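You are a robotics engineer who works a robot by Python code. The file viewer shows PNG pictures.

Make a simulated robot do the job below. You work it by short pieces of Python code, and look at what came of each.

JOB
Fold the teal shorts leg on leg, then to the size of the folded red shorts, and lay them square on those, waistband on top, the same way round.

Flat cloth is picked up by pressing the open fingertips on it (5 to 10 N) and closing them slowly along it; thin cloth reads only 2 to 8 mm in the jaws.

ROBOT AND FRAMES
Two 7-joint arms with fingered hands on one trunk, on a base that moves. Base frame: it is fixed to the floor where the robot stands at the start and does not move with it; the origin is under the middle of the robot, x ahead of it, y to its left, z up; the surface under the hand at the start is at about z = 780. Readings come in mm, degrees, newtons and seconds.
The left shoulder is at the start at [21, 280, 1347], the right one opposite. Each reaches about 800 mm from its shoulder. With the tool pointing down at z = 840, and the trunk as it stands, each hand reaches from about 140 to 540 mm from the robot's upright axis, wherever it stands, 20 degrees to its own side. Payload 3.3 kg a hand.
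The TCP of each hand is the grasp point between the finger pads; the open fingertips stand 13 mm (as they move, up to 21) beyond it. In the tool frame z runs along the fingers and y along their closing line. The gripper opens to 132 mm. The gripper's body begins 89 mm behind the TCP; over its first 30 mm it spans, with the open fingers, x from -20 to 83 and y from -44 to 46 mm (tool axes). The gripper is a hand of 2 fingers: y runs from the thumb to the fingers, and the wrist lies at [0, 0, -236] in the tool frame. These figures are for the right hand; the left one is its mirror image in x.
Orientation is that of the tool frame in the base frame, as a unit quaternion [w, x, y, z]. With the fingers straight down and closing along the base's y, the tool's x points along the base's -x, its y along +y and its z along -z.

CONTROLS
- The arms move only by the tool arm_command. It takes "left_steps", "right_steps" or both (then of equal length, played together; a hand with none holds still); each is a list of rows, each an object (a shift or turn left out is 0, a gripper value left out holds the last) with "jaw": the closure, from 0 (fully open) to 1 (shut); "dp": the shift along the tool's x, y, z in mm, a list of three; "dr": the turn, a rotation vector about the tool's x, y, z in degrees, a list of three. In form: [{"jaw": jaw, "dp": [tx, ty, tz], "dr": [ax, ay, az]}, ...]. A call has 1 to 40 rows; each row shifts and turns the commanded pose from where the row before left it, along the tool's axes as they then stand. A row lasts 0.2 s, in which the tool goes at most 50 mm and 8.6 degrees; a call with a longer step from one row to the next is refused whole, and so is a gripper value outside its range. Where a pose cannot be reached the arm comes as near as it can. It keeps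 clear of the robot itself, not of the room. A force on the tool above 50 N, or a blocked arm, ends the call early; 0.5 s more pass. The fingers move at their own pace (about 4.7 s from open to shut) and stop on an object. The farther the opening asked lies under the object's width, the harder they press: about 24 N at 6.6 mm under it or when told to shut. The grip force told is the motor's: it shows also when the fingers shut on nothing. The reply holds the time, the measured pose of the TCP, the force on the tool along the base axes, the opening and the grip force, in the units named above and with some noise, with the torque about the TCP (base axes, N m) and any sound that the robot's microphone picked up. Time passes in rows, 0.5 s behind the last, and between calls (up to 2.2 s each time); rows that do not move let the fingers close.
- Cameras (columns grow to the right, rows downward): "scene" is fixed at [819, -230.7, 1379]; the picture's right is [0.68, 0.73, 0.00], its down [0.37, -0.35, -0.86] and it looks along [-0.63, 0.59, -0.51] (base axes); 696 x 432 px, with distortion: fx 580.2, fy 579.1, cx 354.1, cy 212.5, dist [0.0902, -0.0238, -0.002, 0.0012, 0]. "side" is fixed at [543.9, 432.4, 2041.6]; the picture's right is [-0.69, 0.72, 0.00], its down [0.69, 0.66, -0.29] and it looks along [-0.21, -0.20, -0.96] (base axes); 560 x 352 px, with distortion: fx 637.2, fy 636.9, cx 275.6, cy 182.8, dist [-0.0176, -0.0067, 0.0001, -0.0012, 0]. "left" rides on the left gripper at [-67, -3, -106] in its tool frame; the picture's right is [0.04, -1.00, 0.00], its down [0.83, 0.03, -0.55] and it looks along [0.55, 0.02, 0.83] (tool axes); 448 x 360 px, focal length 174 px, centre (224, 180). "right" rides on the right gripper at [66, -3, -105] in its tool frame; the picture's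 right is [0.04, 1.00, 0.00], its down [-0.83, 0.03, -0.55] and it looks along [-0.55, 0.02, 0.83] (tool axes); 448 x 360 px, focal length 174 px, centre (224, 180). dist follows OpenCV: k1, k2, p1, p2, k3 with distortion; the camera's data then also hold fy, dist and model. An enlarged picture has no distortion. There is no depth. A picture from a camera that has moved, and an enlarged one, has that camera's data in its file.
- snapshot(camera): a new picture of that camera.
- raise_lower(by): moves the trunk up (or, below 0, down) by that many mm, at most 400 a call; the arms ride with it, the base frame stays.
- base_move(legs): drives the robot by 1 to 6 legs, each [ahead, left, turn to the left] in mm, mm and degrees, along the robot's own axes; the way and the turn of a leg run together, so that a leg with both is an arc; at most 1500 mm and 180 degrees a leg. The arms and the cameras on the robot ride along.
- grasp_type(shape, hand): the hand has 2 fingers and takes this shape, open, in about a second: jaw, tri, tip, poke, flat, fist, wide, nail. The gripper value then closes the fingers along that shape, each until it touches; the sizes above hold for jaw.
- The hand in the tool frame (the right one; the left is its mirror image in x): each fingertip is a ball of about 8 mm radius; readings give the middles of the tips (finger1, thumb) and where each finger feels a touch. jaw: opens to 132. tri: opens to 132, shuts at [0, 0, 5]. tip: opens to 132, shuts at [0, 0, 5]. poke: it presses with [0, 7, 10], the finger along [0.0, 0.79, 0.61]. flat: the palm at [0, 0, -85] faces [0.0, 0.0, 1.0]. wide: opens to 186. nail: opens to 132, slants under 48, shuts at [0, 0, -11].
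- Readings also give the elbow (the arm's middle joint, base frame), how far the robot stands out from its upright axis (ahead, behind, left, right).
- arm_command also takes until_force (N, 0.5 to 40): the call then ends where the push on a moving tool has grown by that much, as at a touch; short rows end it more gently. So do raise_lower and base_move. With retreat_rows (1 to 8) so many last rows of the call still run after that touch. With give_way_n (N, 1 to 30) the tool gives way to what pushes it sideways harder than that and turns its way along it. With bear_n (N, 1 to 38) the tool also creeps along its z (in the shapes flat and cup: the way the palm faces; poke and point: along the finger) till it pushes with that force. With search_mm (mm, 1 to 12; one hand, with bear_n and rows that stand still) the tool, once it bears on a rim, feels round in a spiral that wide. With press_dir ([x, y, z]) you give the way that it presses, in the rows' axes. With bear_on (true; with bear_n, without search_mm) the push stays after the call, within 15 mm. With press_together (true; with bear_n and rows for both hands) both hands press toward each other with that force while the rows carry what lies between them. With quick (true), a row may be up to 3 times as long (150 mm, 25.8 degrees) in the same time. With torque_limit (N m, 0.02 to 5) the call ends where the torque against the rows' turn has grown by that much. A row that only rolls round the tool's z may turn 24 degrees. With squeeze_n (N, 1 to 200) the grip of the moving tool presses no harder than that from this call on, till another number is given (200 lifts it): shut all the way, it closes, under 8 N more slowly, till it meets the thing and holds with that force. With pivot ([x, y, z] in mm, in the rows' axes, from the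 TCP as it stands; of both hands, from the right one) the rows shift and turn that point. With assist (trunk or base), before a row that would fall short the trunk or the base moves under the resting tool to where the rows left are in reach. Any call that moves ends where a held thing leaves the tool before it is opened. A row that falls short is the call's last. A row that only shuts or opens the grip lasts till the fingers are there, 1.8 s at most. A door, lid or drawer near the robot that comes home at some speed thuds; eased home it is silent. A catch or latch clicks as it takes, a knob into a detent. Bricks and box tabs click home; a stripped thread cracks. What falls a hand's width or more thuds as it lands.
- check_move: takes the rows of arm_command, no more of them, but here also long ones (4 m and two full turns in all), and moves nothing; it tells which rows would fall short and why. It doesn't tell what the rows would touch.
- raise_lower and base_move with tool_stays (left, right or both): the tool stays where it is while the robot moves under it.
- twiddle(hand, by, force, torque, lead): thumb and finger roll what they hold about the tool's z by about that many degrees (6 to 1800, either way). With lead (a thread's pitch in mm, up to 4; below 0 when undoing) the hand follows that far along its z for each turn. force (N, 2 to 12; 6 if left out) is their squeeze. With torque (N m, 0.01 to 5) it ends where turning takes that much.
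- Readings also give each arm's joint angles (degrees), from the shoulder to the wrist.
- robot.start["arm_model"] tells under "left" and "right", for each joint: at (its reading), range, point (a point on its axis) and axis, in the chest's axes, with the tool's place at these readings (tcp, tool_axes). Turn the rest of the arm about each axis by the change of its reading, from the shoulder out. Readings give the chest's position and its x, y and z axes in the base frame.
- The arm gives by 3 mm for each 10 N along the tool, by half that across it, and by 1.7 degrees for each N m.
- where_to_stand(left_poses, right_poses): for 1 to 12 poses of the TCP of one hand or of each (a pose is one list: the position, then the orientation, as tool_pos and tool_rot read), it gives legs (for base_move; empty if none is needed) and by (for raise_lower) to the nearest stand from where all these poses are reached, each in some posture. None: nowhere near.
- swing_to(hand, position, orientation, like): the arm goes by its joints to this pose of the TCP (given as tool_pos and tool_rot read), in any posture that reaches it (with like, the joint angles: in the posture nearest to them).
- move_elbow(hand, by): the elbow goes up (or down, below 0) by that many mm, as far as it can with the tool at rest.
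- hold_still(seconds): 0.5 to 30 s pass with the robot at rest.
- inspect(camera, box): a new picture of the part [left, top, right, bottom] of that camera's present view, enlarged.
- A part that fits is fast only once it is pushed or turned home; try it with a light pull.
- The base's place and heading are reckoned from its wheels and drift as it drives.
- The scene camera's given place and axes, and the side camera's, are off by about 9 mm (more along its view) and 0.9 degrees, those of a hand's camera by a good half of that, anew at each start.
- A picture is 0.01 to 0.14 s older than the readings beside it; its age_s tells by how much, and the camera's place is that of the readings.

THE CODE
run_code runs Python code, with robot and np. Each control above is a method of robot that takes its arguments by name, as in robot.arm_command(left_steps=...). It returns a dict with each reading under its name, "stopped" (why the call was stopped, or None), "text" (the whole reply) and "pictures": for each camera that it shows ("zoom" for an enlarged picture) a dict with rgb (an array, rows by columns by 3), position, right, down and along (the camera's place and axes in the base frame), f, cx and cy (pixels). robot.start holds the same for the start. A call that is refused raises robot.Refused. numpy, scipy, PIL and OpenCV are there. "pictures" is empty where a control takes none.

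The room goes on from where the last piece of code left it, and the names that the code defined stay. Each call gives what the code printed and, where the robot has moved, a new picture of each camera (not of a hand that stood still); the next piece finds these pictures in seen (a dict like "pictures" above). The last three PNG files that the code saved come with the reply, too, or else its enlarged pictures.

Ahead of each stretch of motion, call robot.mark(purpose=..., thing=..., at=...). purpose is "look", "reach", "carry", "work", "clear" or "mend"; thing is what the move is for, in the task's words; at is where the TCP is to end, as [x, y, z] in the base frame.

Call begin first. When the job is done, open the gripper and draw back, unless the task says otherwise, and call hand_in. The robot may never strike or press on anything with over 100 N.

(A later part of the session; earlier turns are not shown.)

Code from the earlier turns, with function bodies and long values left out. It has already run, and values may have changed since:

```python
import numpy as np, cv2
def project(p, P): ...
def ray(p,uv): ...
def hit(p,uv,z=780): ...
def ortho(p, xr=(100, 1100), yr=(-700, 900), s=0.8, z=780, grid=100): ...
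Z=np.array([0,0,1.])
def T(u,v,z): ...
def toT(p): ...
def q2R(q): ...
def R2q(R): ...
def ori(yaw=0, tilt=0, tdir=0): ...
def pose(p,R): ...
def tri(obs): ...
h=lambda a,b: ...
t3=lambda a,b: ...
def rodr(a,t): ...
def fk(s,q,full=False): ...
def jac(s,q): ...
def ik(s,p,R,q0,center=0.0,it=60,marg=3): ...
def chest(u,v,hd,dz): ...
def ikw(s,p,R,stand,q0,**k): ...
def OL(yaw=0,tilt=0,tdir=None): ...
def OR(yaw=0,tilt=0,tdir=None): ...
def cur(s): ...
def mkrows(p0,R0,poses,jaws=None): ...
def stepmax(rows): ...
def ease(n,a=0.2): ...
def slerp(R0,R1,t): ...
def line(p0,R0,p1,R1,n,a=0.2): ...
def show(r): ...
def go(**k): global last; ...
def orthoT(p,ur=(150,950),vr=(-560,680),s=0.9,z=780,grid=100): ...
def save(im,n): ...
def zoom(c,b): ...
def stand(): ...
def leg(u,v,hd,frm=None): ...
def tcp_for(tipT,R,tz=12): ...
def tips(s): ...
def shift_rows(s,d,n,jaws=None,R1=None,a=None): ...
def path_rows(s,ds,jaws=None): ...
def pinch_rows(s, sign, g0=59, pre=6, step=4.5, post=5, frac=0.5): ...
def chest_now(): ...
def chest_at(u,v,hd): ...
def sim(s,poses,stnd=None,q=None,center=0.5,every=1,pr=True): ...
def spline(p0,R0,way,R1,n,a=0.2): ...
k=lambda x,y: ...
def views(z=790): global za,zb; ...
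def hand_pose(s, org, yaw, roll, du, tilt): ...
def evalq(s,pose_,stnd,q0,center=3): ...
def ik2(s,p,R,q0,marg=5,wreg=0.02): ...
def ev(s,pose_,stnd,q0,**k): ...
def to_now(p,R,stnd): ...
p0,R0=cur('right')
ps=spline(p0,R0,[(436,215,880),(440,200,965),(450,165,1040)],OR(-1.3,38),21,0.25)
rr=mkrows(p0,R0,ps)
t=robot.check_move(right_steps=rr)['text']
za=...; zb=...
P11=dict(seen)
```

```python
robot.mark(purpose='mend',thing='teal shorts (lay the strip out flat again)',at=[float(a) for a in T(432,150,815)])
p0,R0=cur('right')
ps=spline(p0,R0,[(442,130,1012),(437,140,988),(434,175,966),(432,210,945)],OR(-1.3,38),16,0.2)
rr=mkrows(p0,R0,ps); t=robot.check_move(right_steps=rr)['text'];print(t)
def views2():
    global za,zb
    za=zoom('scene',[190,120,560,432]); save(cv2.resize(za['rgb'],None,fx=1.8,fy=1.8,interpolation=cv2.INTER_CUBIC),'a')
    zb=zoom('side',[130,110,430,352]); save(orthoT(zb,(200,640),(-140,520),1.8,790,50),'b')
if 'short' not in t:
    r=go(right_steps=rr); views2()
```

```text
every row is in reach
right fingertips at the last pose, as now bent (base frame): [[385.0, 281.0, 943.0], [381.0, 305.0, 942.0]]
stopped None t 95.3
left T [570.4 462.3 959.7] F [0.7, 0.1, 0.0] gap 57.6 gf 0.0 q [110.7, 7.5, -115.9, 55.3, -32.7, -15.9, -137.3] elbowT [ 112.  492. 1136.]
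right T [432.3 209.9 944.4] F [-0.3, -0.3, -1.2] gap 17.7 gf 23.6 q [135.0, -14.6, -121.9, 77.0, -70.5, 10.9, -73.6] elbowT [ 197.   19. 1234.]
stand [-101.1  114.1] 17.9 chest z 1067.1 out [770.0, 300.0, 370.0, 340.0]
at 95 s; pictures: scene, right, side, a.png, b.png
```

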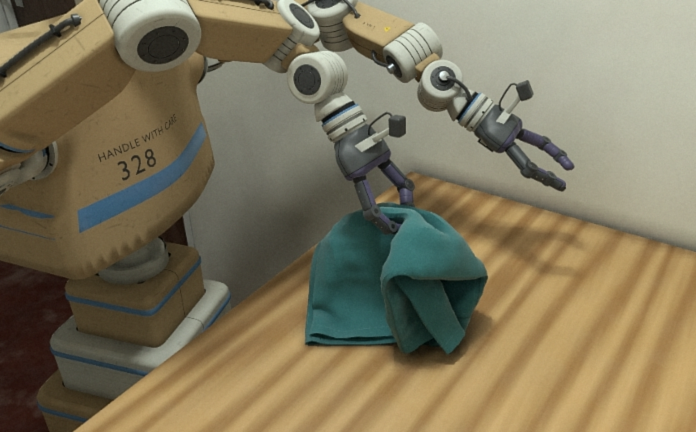

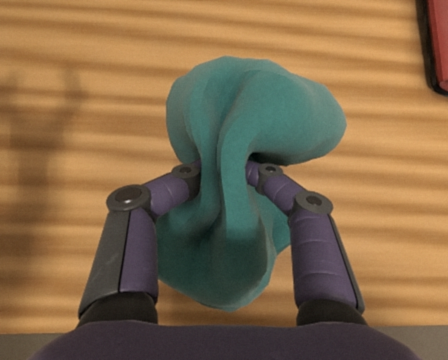

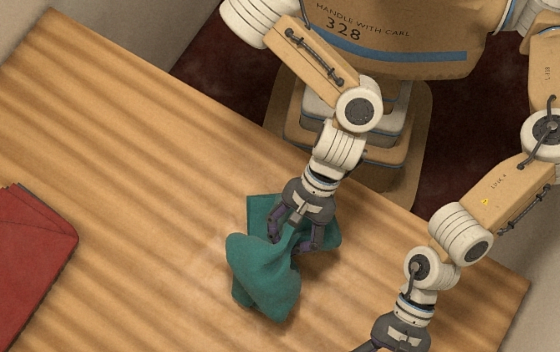

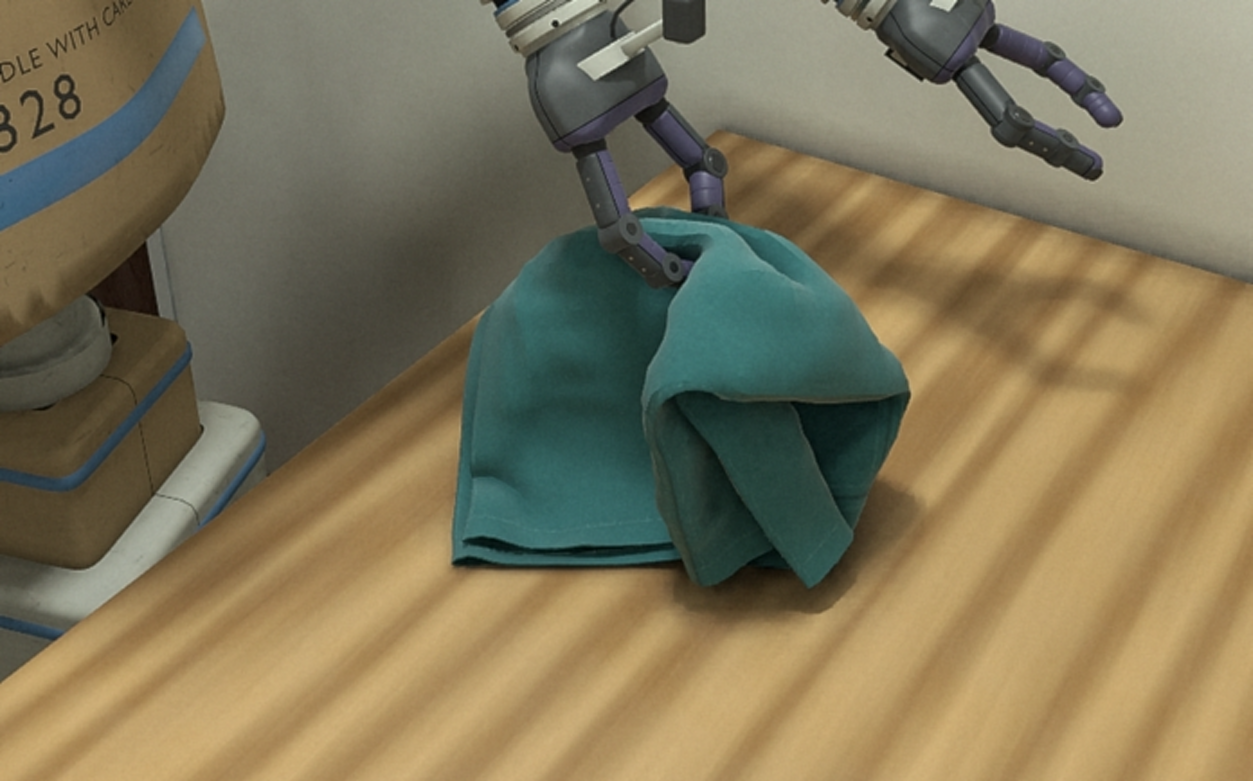

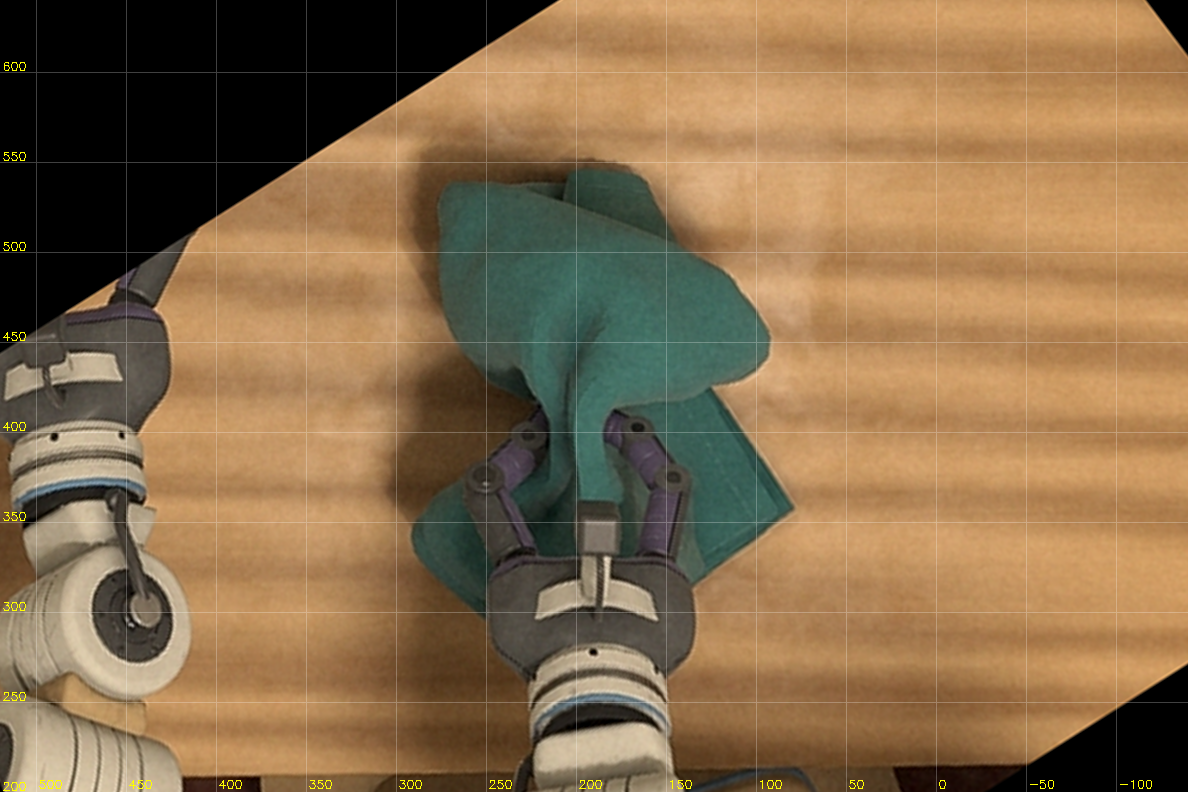

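```python
a=zoom('scene',[360,260,520,375]); save(cv2.resize(a['rgb'],None,fx=1.8,fy=1.8,interpolation=cv2.INTER_CUBIC),'a')
b=zoom('left',[300,200,448,360]); save(cv2.resize(b['rgb'],None,fx=2,fy=2,interpolation=cv2.INTER_CUBIC),'b')
```

```text
at 95 s; pictures: a.png, b.png
```

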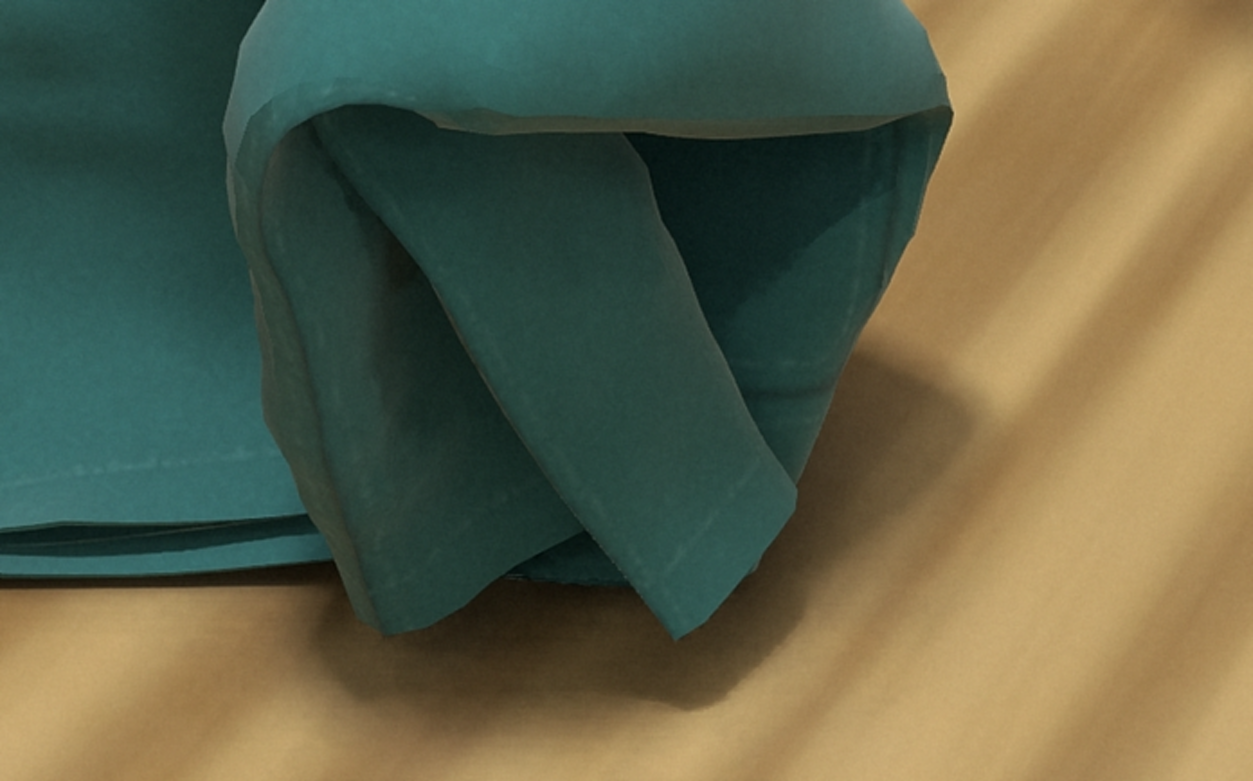

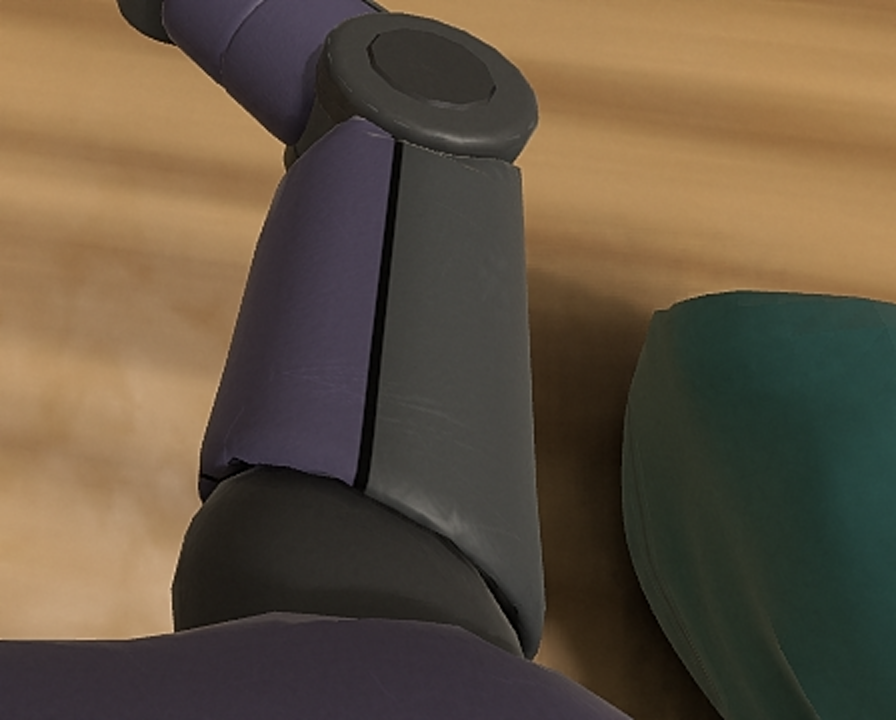

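```python
p0,R0=cur('right')
ps=spline(p0,R0,[(432,170,975),(432,110,985),(432,50,968),(432,0,930),(432,-35,890)],OR(-1.3,38),19,0.2)
rr=mkrows(p0,R0,ps); t=robot.check_move(right_steps=rr)['text'];print(t)
sim('right',ps,every=6)
def views2():
    global za,zb
    za=zoom('scene',[130,150,500,432]); save(cv2.resize(za['rgb'],None,fx=1.8,fy=1.8,interpolation=cv2.INTER_CUBIC),'a')
    zb=zoom('side',[40,50,400,352]); save(orthoT(zb,(200,700),(-300,420),1.7,790,50),'b')
if 'short' not in t:
    robot.mark(purpose='mend',thing='teal shorts (lay the strip out flat again)',at=[float(a) for a in T(432,-50,815)])
    r=go(right_steps=rr); views2()
```

```text
every row is in reach
right fingertips at the last pose, as now bent (base frame): [[434.0, 41.0, 889.0], [429.0, 65.0, 889.0]]
  right 0 [432. 206. 948.] [ 135.  -15. -122.   76.  -71.   11.  -75.] err 0 0 elb [ 200.   17. 1232.] wr [ 285.  210. 1133.]
  right 6 [432. 121. 985.] [ 141.    3. -117.   96.  -75.    8.  -74.] err 0 0 elb [ 216.  -70. 1270.] wr [ 286.  125. 1171.]
  right 12 [432.  22. 950.] [ 141.   22. -119.  118.  -75.   -3.  -71.] err 0 0 elb [ 239. -162. 1258.] wr [ 286.   25. 1136.]
  right 18 [432. -35. 890.] [ 134.   33. -123.  128.  -75.  -16.  -71.] err 0 0 elb [ 261. -210. 1217.] wr [ 287.  -32. 1076.]
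stopped None t 100.1
left T [570.8 461.  959.9] F [0.7, 0.2, 0.1] gap 57.6 gf 0.0 q [110.6, 7.5, -115.9, 55.2, -32.7, -15.8, -137.3] elbowT [ 113.  492. 1136.]
right T [432.1 -35.7 890.2] F [-0.2, -0.1, -1.3] gap 17.7 gf 23.6 q [140.1, 30.4, -131.3, 129.5, -67.4, -15.0, -70.2] elbowT [ 244. -203. 1241.]
stand [-101.1  114.1] 17.9 chest z 1067.0 out [770.0, 300.0, 370.0, 480.0]
at 100 s; pictures: scene, right, side, a.png, b.png
```

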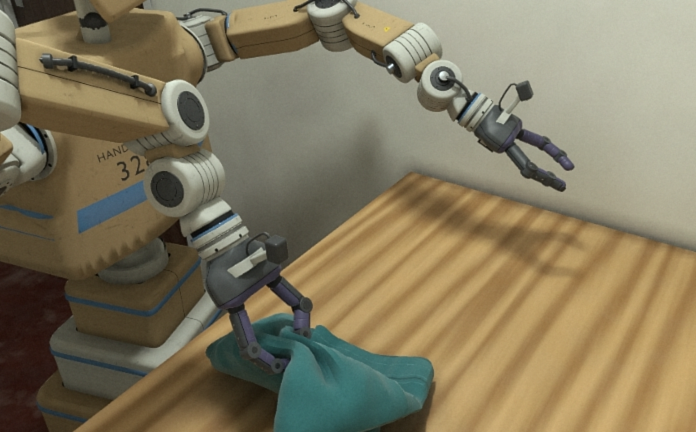

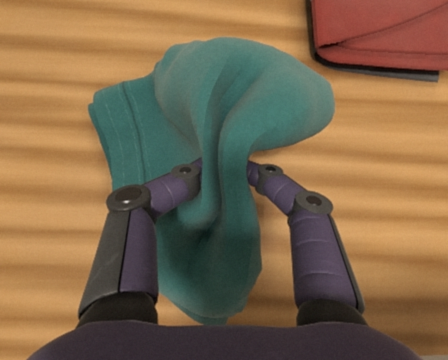

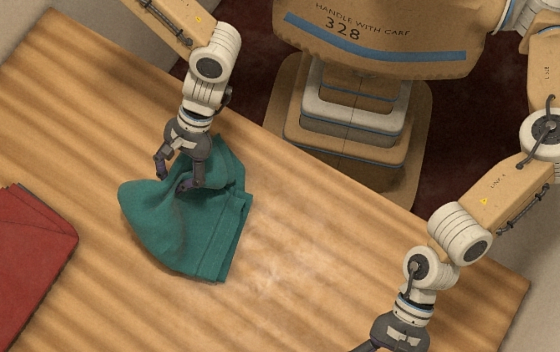

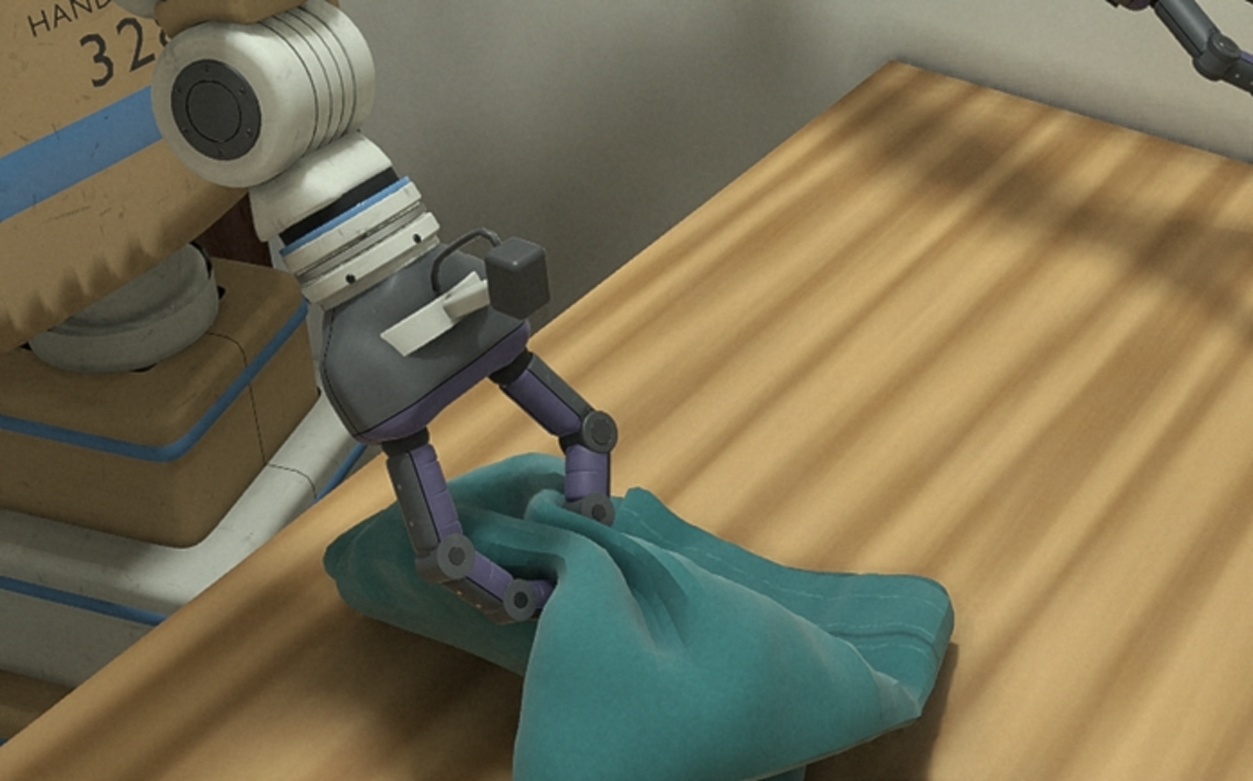

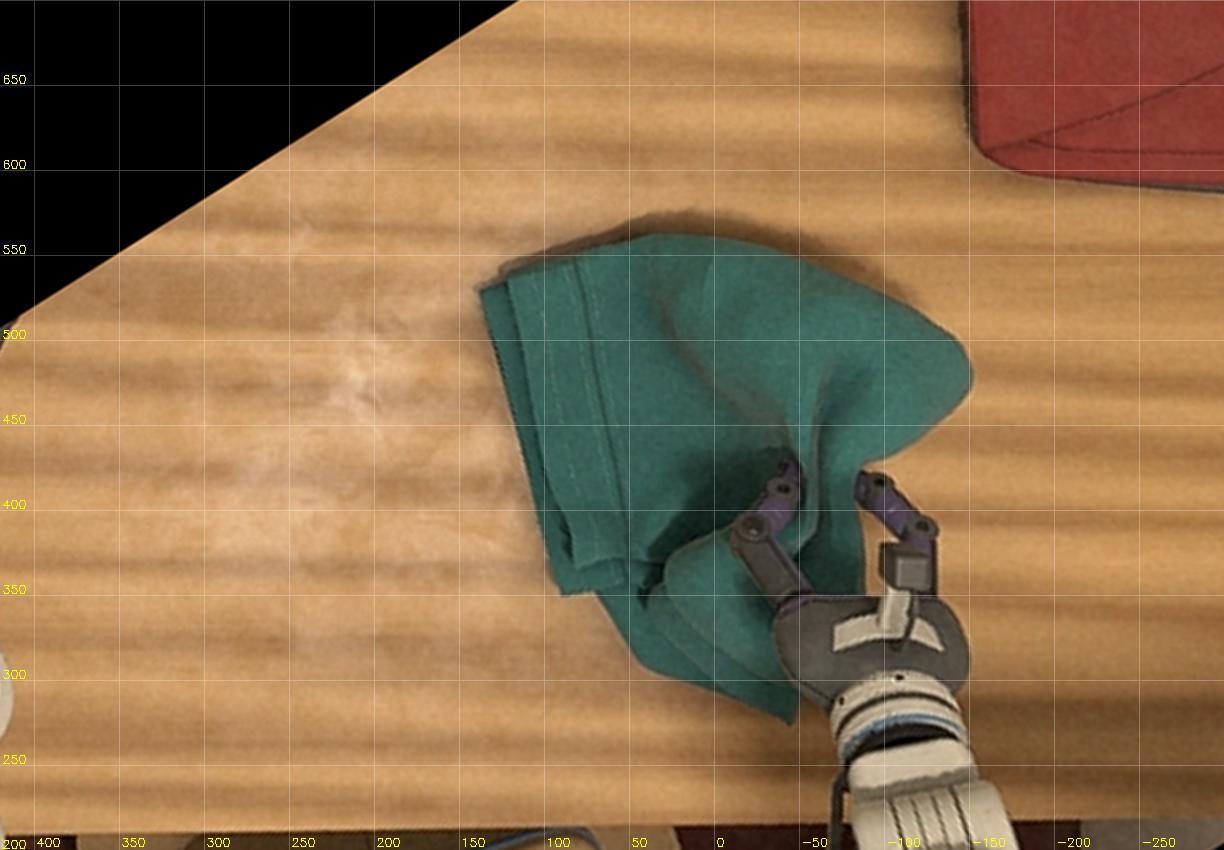

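```python
p0,R0=cur('right')
ps=spline(p0,R0,[(434,-58,862),(436,-75,828)],OR(2,34),8,0.25)
p1,R1=ps[-1]
ps2=spline(p1,R1,[(434,-70,880),(432,-30,930),(432,30,935)],OR(10,38),11,0.25)
rr=mkrows(p0,R0,ps+ps2); t=robot.check_move(right_steps=rr)['text'];print(t)
if 'short' not in t:
    r=go(right_steps=rr[:8])
    robot.mark(purpose='clear',thing='teal shorts',at=[float(a) for a in ps2[-1][0]])
    r=go(right_steps=[{'jaw':0.5}]+mkrows(*cur('right'),ps2)); views2()
```

```text
every row is in reach
right fingertips at the last pose, as now bent (base frame): [[422.0, 107.0, 933.0], [414.0, 129.0, 933.0]]
stopped None t 102.1
left T [570.8 460.9 959.9] F [0.4, 0.3, 0.1] gap 57.6 gf 0.0 q [110.6, 7.5, -115.9, 55.2, -32.6, -15.8, -137.3] elbowT [ 113.  492. 1136.]
right T [436.1 -75.9 828.1] F [0.0, -0.3, -0.2] gap 17.7 gf 23.7 q [128.1, 44.5, -129.3, 128.1, -67.1, -24.1, -86.0] elbowT [ 262. -260. 1175.]
stand [-101.1  114.1] 17.9 chest z 1067.1 out [770.0, 300.0, 370.0, 540.0]
stopped None t 105.7
left T [570.7 461.2 959.9] F [0.4, 0.3, 0.1] gap 57.6 gf 0.2 q [110.7, 7.5, -115.9, 55.2, -32.7, -15.8, -137.3] elbowT [ 113.  492. 1136.]
right T [431.7  31.  935.4] F [0.1, -0.1, -0.2] gap 66.3 gf 0.1 q [138.5, 29.1, -117.4, 123.3, -71.1, -8.7, -81.9] elbowT [ 245. -193. 1242.]
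stand [-101.1  114.1] 17.9 chest z 1066.8 out [770.0, 300.0, 370.0, 470.0]
at 106 s; pictures: scene, right, side, a.png, b.png
```

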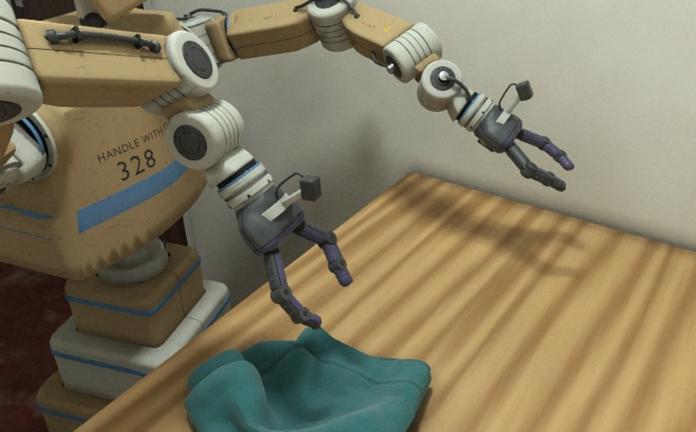

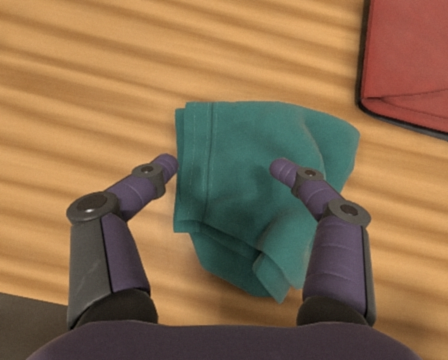

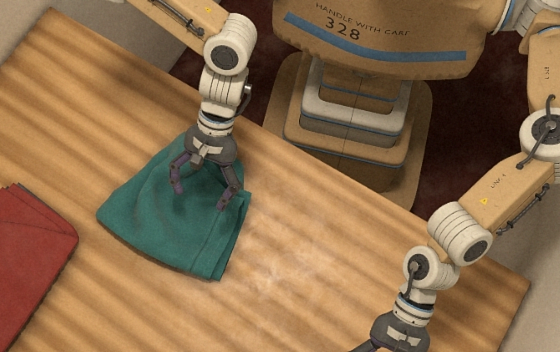

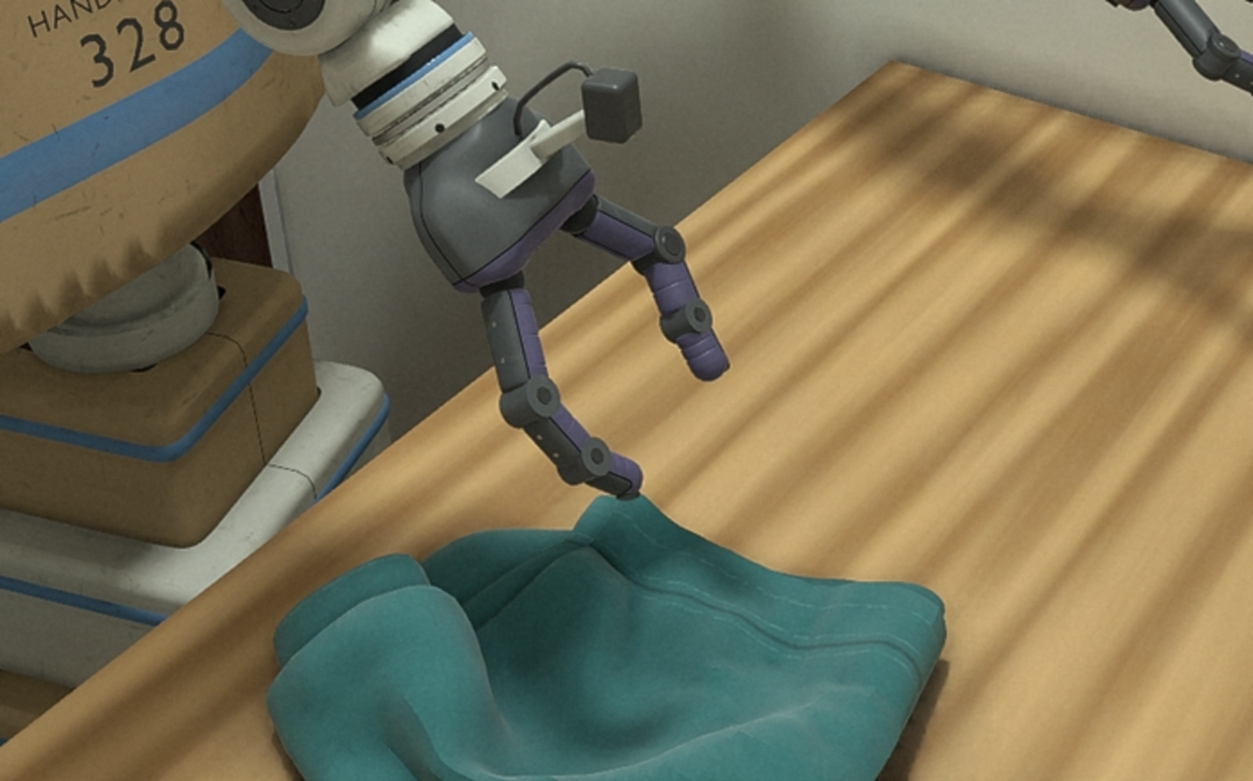

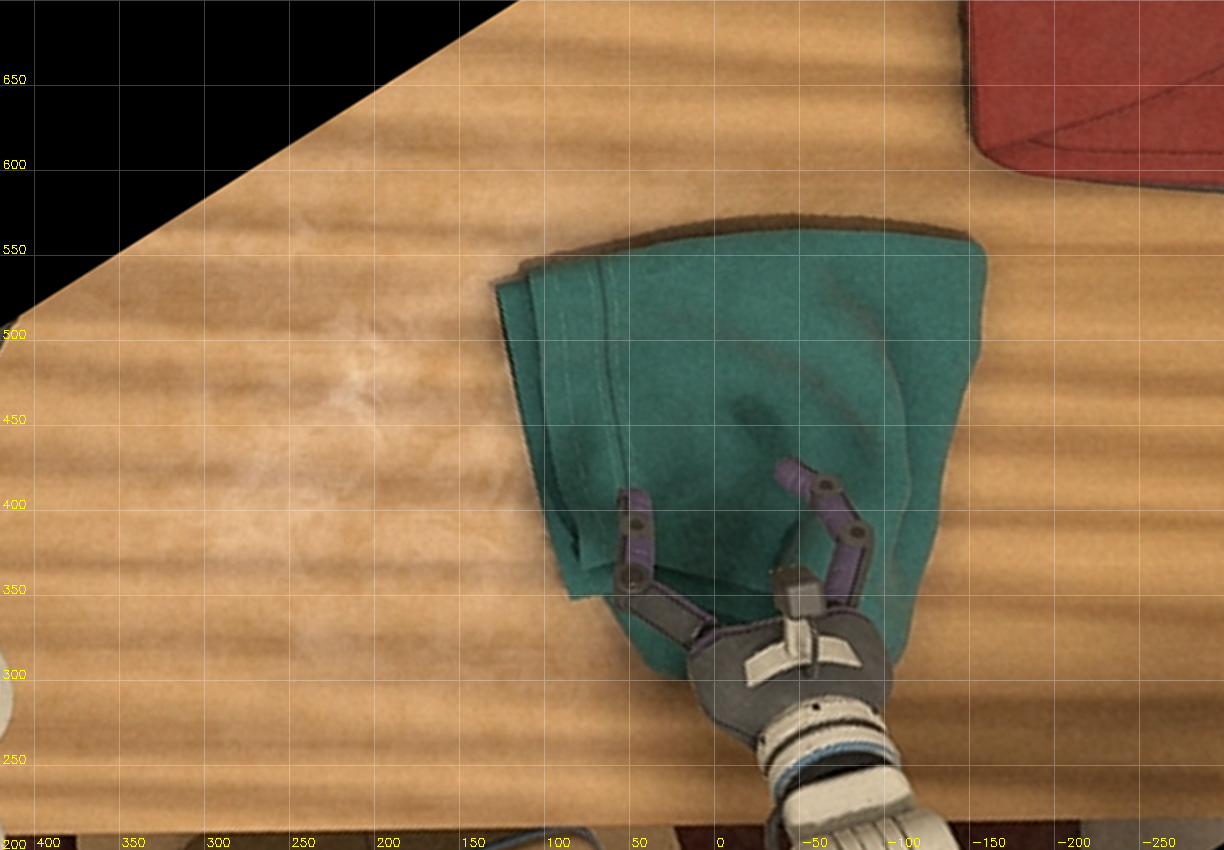

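```python
P12=dict(seen)
a=zoom('right',[150,80,390,320]); save(cv2.resize(a['rgb'],None,fx=2.4,fy=2.4,interpolation=cv2.INTER_CUBIC),'a')
save(orthoT(a,(220,620),(-220,180),2.2,797,50),'b')
```

```text
at 106 s; pictures: a.png, b.png
```

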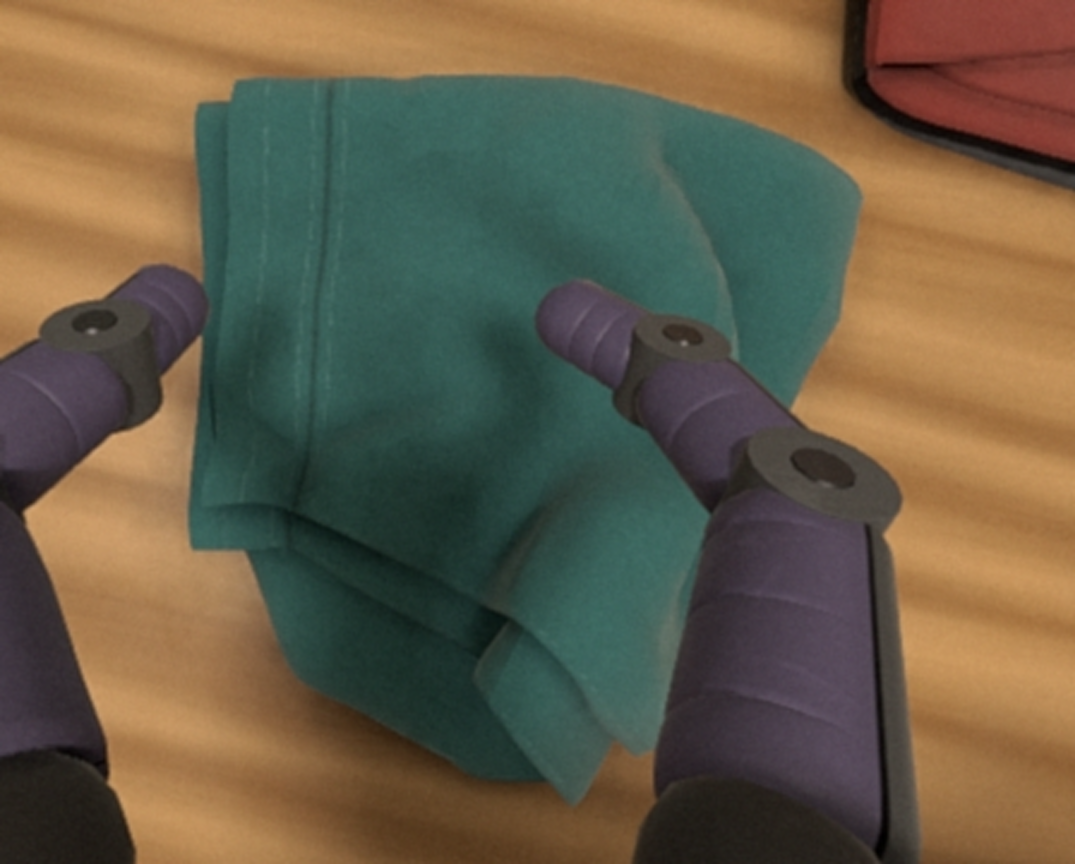

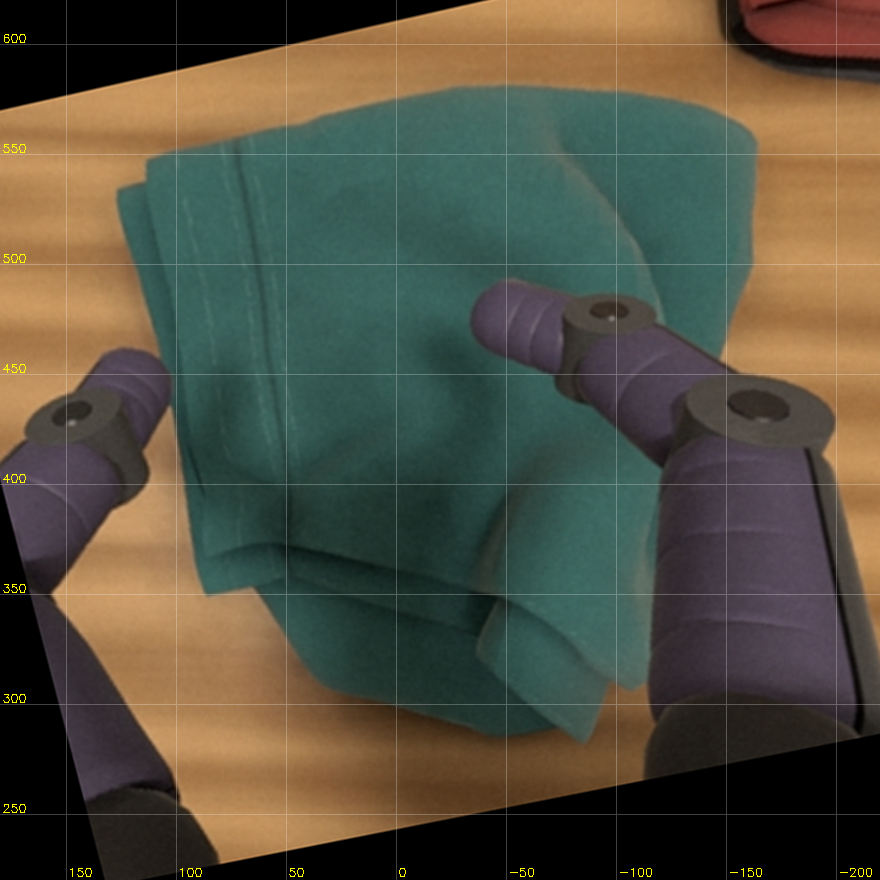

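```python
yaw=12; Rg=OR(yaw,38)
d=np.array([-np.sin(np.radians(yaw)),np.cos(np.radians(yaw)),0])
edge=np.array([452,99,0]); ctr=edge-d*(13+29)
g=T(ctr[0],ctr[1],0)-Rg[:,2]*5; g[2]=822
print(ctr,toT(g))
p0,R0=cur('right')
ps=spline(p0,R0,[(445,50,890),tuple(toT(g))],Rg,10,0.25)
jw=[0.5+(1-42/132-0.5)*min(1,(i+1)/8) for i in range(10)]
rr=mkrows(p0,R0,ps,jw); t=robot.check_move(right_steps=rr)['text'];print(t)
if 'short' not in t:
    robot.mark(purpose='reach',thing='waistband of the teal shorts',at=[float(g[0]),float(g[1]),797.])
    r=go(right_steps=rr)
    p0,R0=cur('right')
    r=go(right_steps=mkrows(p0,R0,[(g-Z*3*i,Rg) for i in range(1,12)]),until_force=4)
    print(tips('right'),r['right_fingertips'])
```

```text
[460.73229101  57.91780077   0.        ] [457.72125204  57.27778468 822.        ]
every row is in reach
right fingertips at the last pose, as now bent (base frame): [[456.0, 111.0, 818.0], [422.0, 187.0, 818.0]]
stopped None t 108.1
left T [570.6 461.4 959.9] F [0.3, 0.2, 0.3] gap 57.6 gf 0.2 q [110.6, 7.5, -115.9, 55.4, -32.6, -15.9, -137.3] elbowT [ 112.  492. 1137.]
right T [457.2  56.8 821.4] F [-0.2, -0.2, -0.2] gap 40.8 gf 0.0 q [120.1, 23.7, -124.4, 114.1, -61.3, -25.7, -87.1] elbowT [ 290. -153. 1172.]
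stand [-101.1  114.1] 17.9 chest z 1067.5 out [770.0, 300.0, 370.0, 440.0]
stopped stopped in row 10 (right hand): the force on the tool changed by as much as was asked; the commanded pose now lies on the row's line, as far along as the tool got t 110.5
left T [570.6 461.3 959.7] F [0.5, 0.2, 0.1] gap 57.6 gf 0.1 q [110.5, 7.5, -115.9, 55.2, -32.6, -15.8, -137.3] elbowT [ 113.  492. 1136.]
right T [458.4  57.8 800. ] F [-0.1, -0.5, 2.6] gap 41.7 gf 0.0 q [116.7, 23.1, -125.5, 112.8, -59.7, -29.2, -88.2] elbowT [ 296. -149. 1157.]
stand [-101.1  114.1] 17.9 chest z 1067.5 out [770.0, 300.0, 370.0, 440.0]
[[467.1  29.6 797. ]
 [455.1  87.2 795.8]] [[0.1, 29.4, 4.1], [-0.2, -29.4, 5.0]]
at 111 s; pictures: scene, right, side
```

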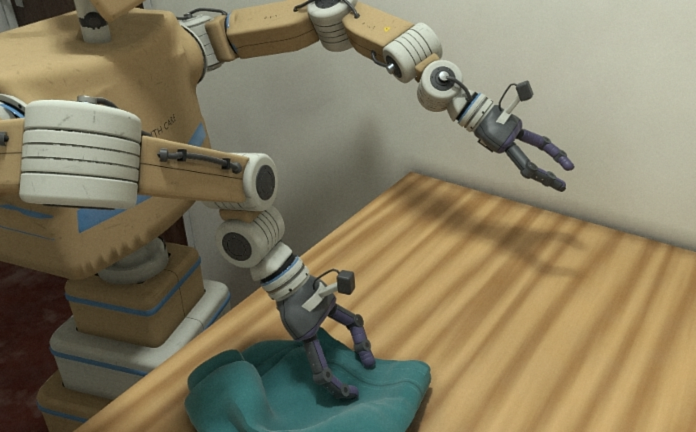

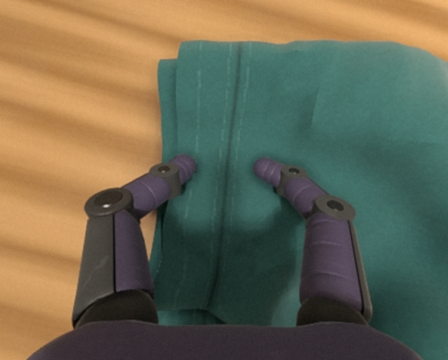

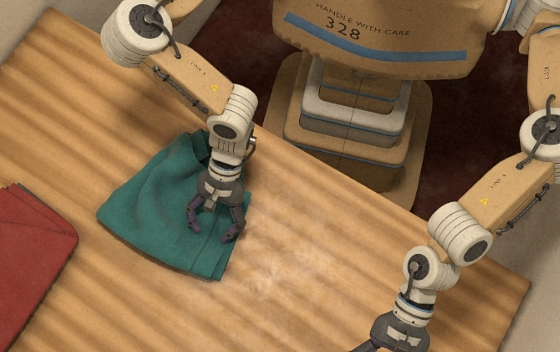

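```python
print([l for l in r['text'].split('\n') if l.startswith('right') and ('torque' in l or 'touch' in l or 'force' in l)])
print(toT(r['right_ft_torque']).round(3))
a=zoom('scene',[250,310,450,432]); save(cv2.resize(a['rgb'],None,fx=1.8,fy=1.8,interpolation=cv2.INTER_CUBIC),'a')
b=zoom('side',[170,170,280,300]); save(cv2.resize(b['rgb'],None,fx=2,fy=2,interpolation=cv2.INTER_CUBIC),'b')
```

```text
['right_contact_force: [-0.1, -0.5, 2.6]', 'right_ft_torque: [0.0, -0.1, 0.02]', 'right_grasp_force: 0.0']
[-0.02  -0.098  0.02 ]
at 111 s; pictures: a.png, b.png
```

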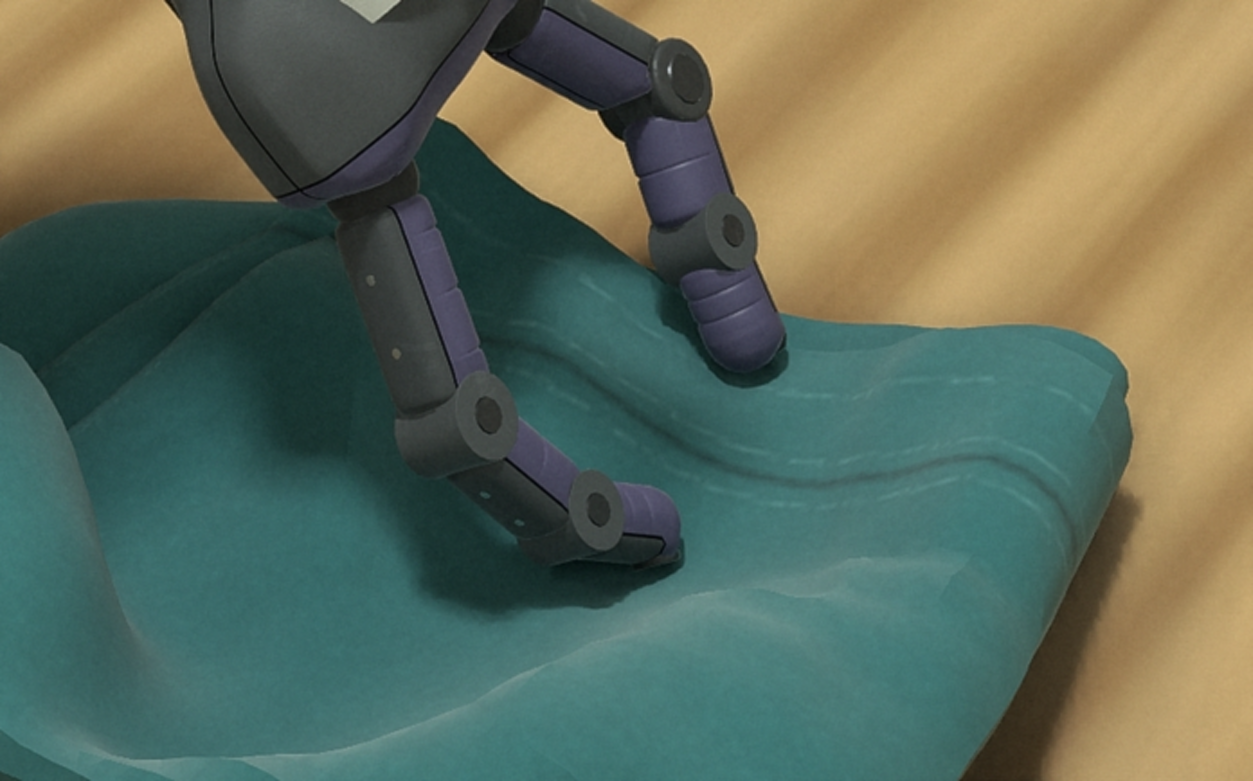

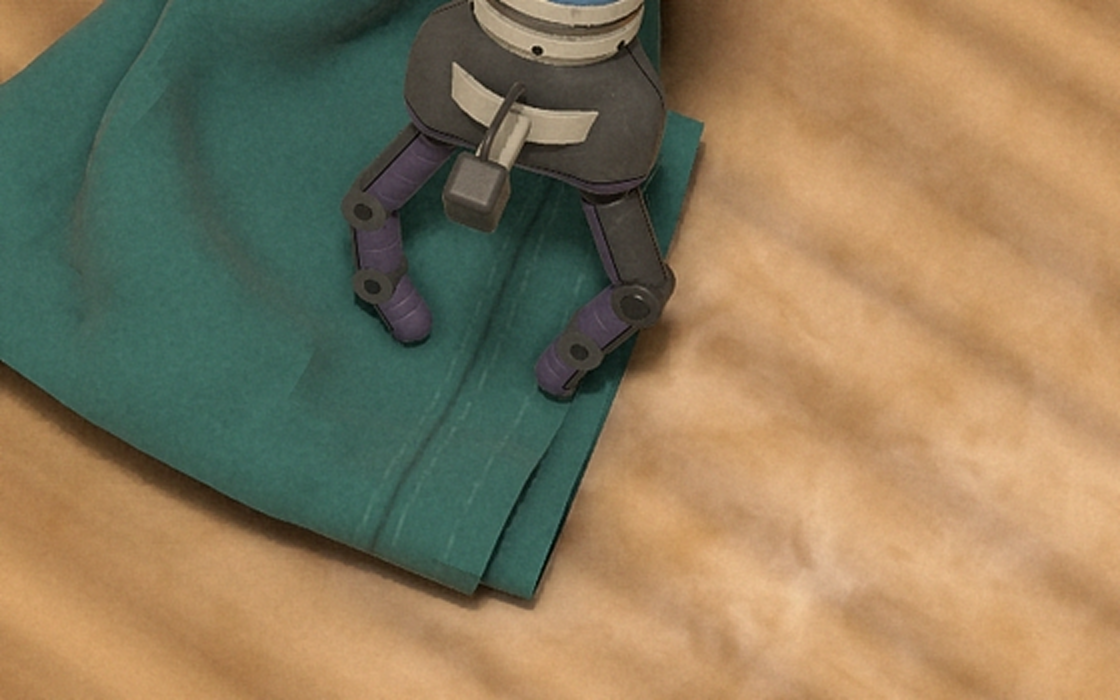

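```python
p0,R0=cur('right'); pd=[float(a) for a in R0.T@np.array([0,0,-1.])]
robot.mark(purpose='work',thing='waistband of the teal shorts (pinch)',at=[float(a) for a in T(462,42,797)])
rows=pinch_rows('right',+1,g0=42,pre=5,step=4.5,post=4,frac=0.45)
r=go(right_steps=rows,bear_n=8,press_dir=pd)
print(tips('right'),r['right_fingertips'])
a=zoom('scene',[250,310,450,432]); save(cv2.resize(a['rgb'],None,fx=1.8,fy=1.8,interpolation=cv2.INTER_CUBIC),'a')
b=zoom('side',[150,170,280,300]); save(cv2.resize(b['rgb'],None,fx=2,fy=2,interpolation=cv2.INTER_CUBIC),'b')
```

```text
stopped None t 114.2
left T [570.3 462.  959.9] F [0.5, 0.1, 0.0] gap 57.6 gf 0.1 q [110.5, 7.4, -115.9, 55.1, -32.6, -15.8, -137.4] elbowT [ 113.  492. 1136.]
right T [461.   44.7 796.7] F [-1.3, 2.7, 8.0] gap 13.5 gf 23.8 q [116.4, 26.3, -126.3, 114.0, -57.8, -30.7, -90.9] elbowT [ 297. -165. 1153.]
stand [-101.1  114.1] 17.9 chest z 1067.6 out [770.0, 300.0, 370.0, 460.0]
[[462.7  38.4 795.6]
 [460.5  56.1 795.7]] [[-0.4, 6.5, 1.1], [0.8, -11.2, 2.0]]
at 114 s; pictures: scene, right, side, a.png, b.png
```

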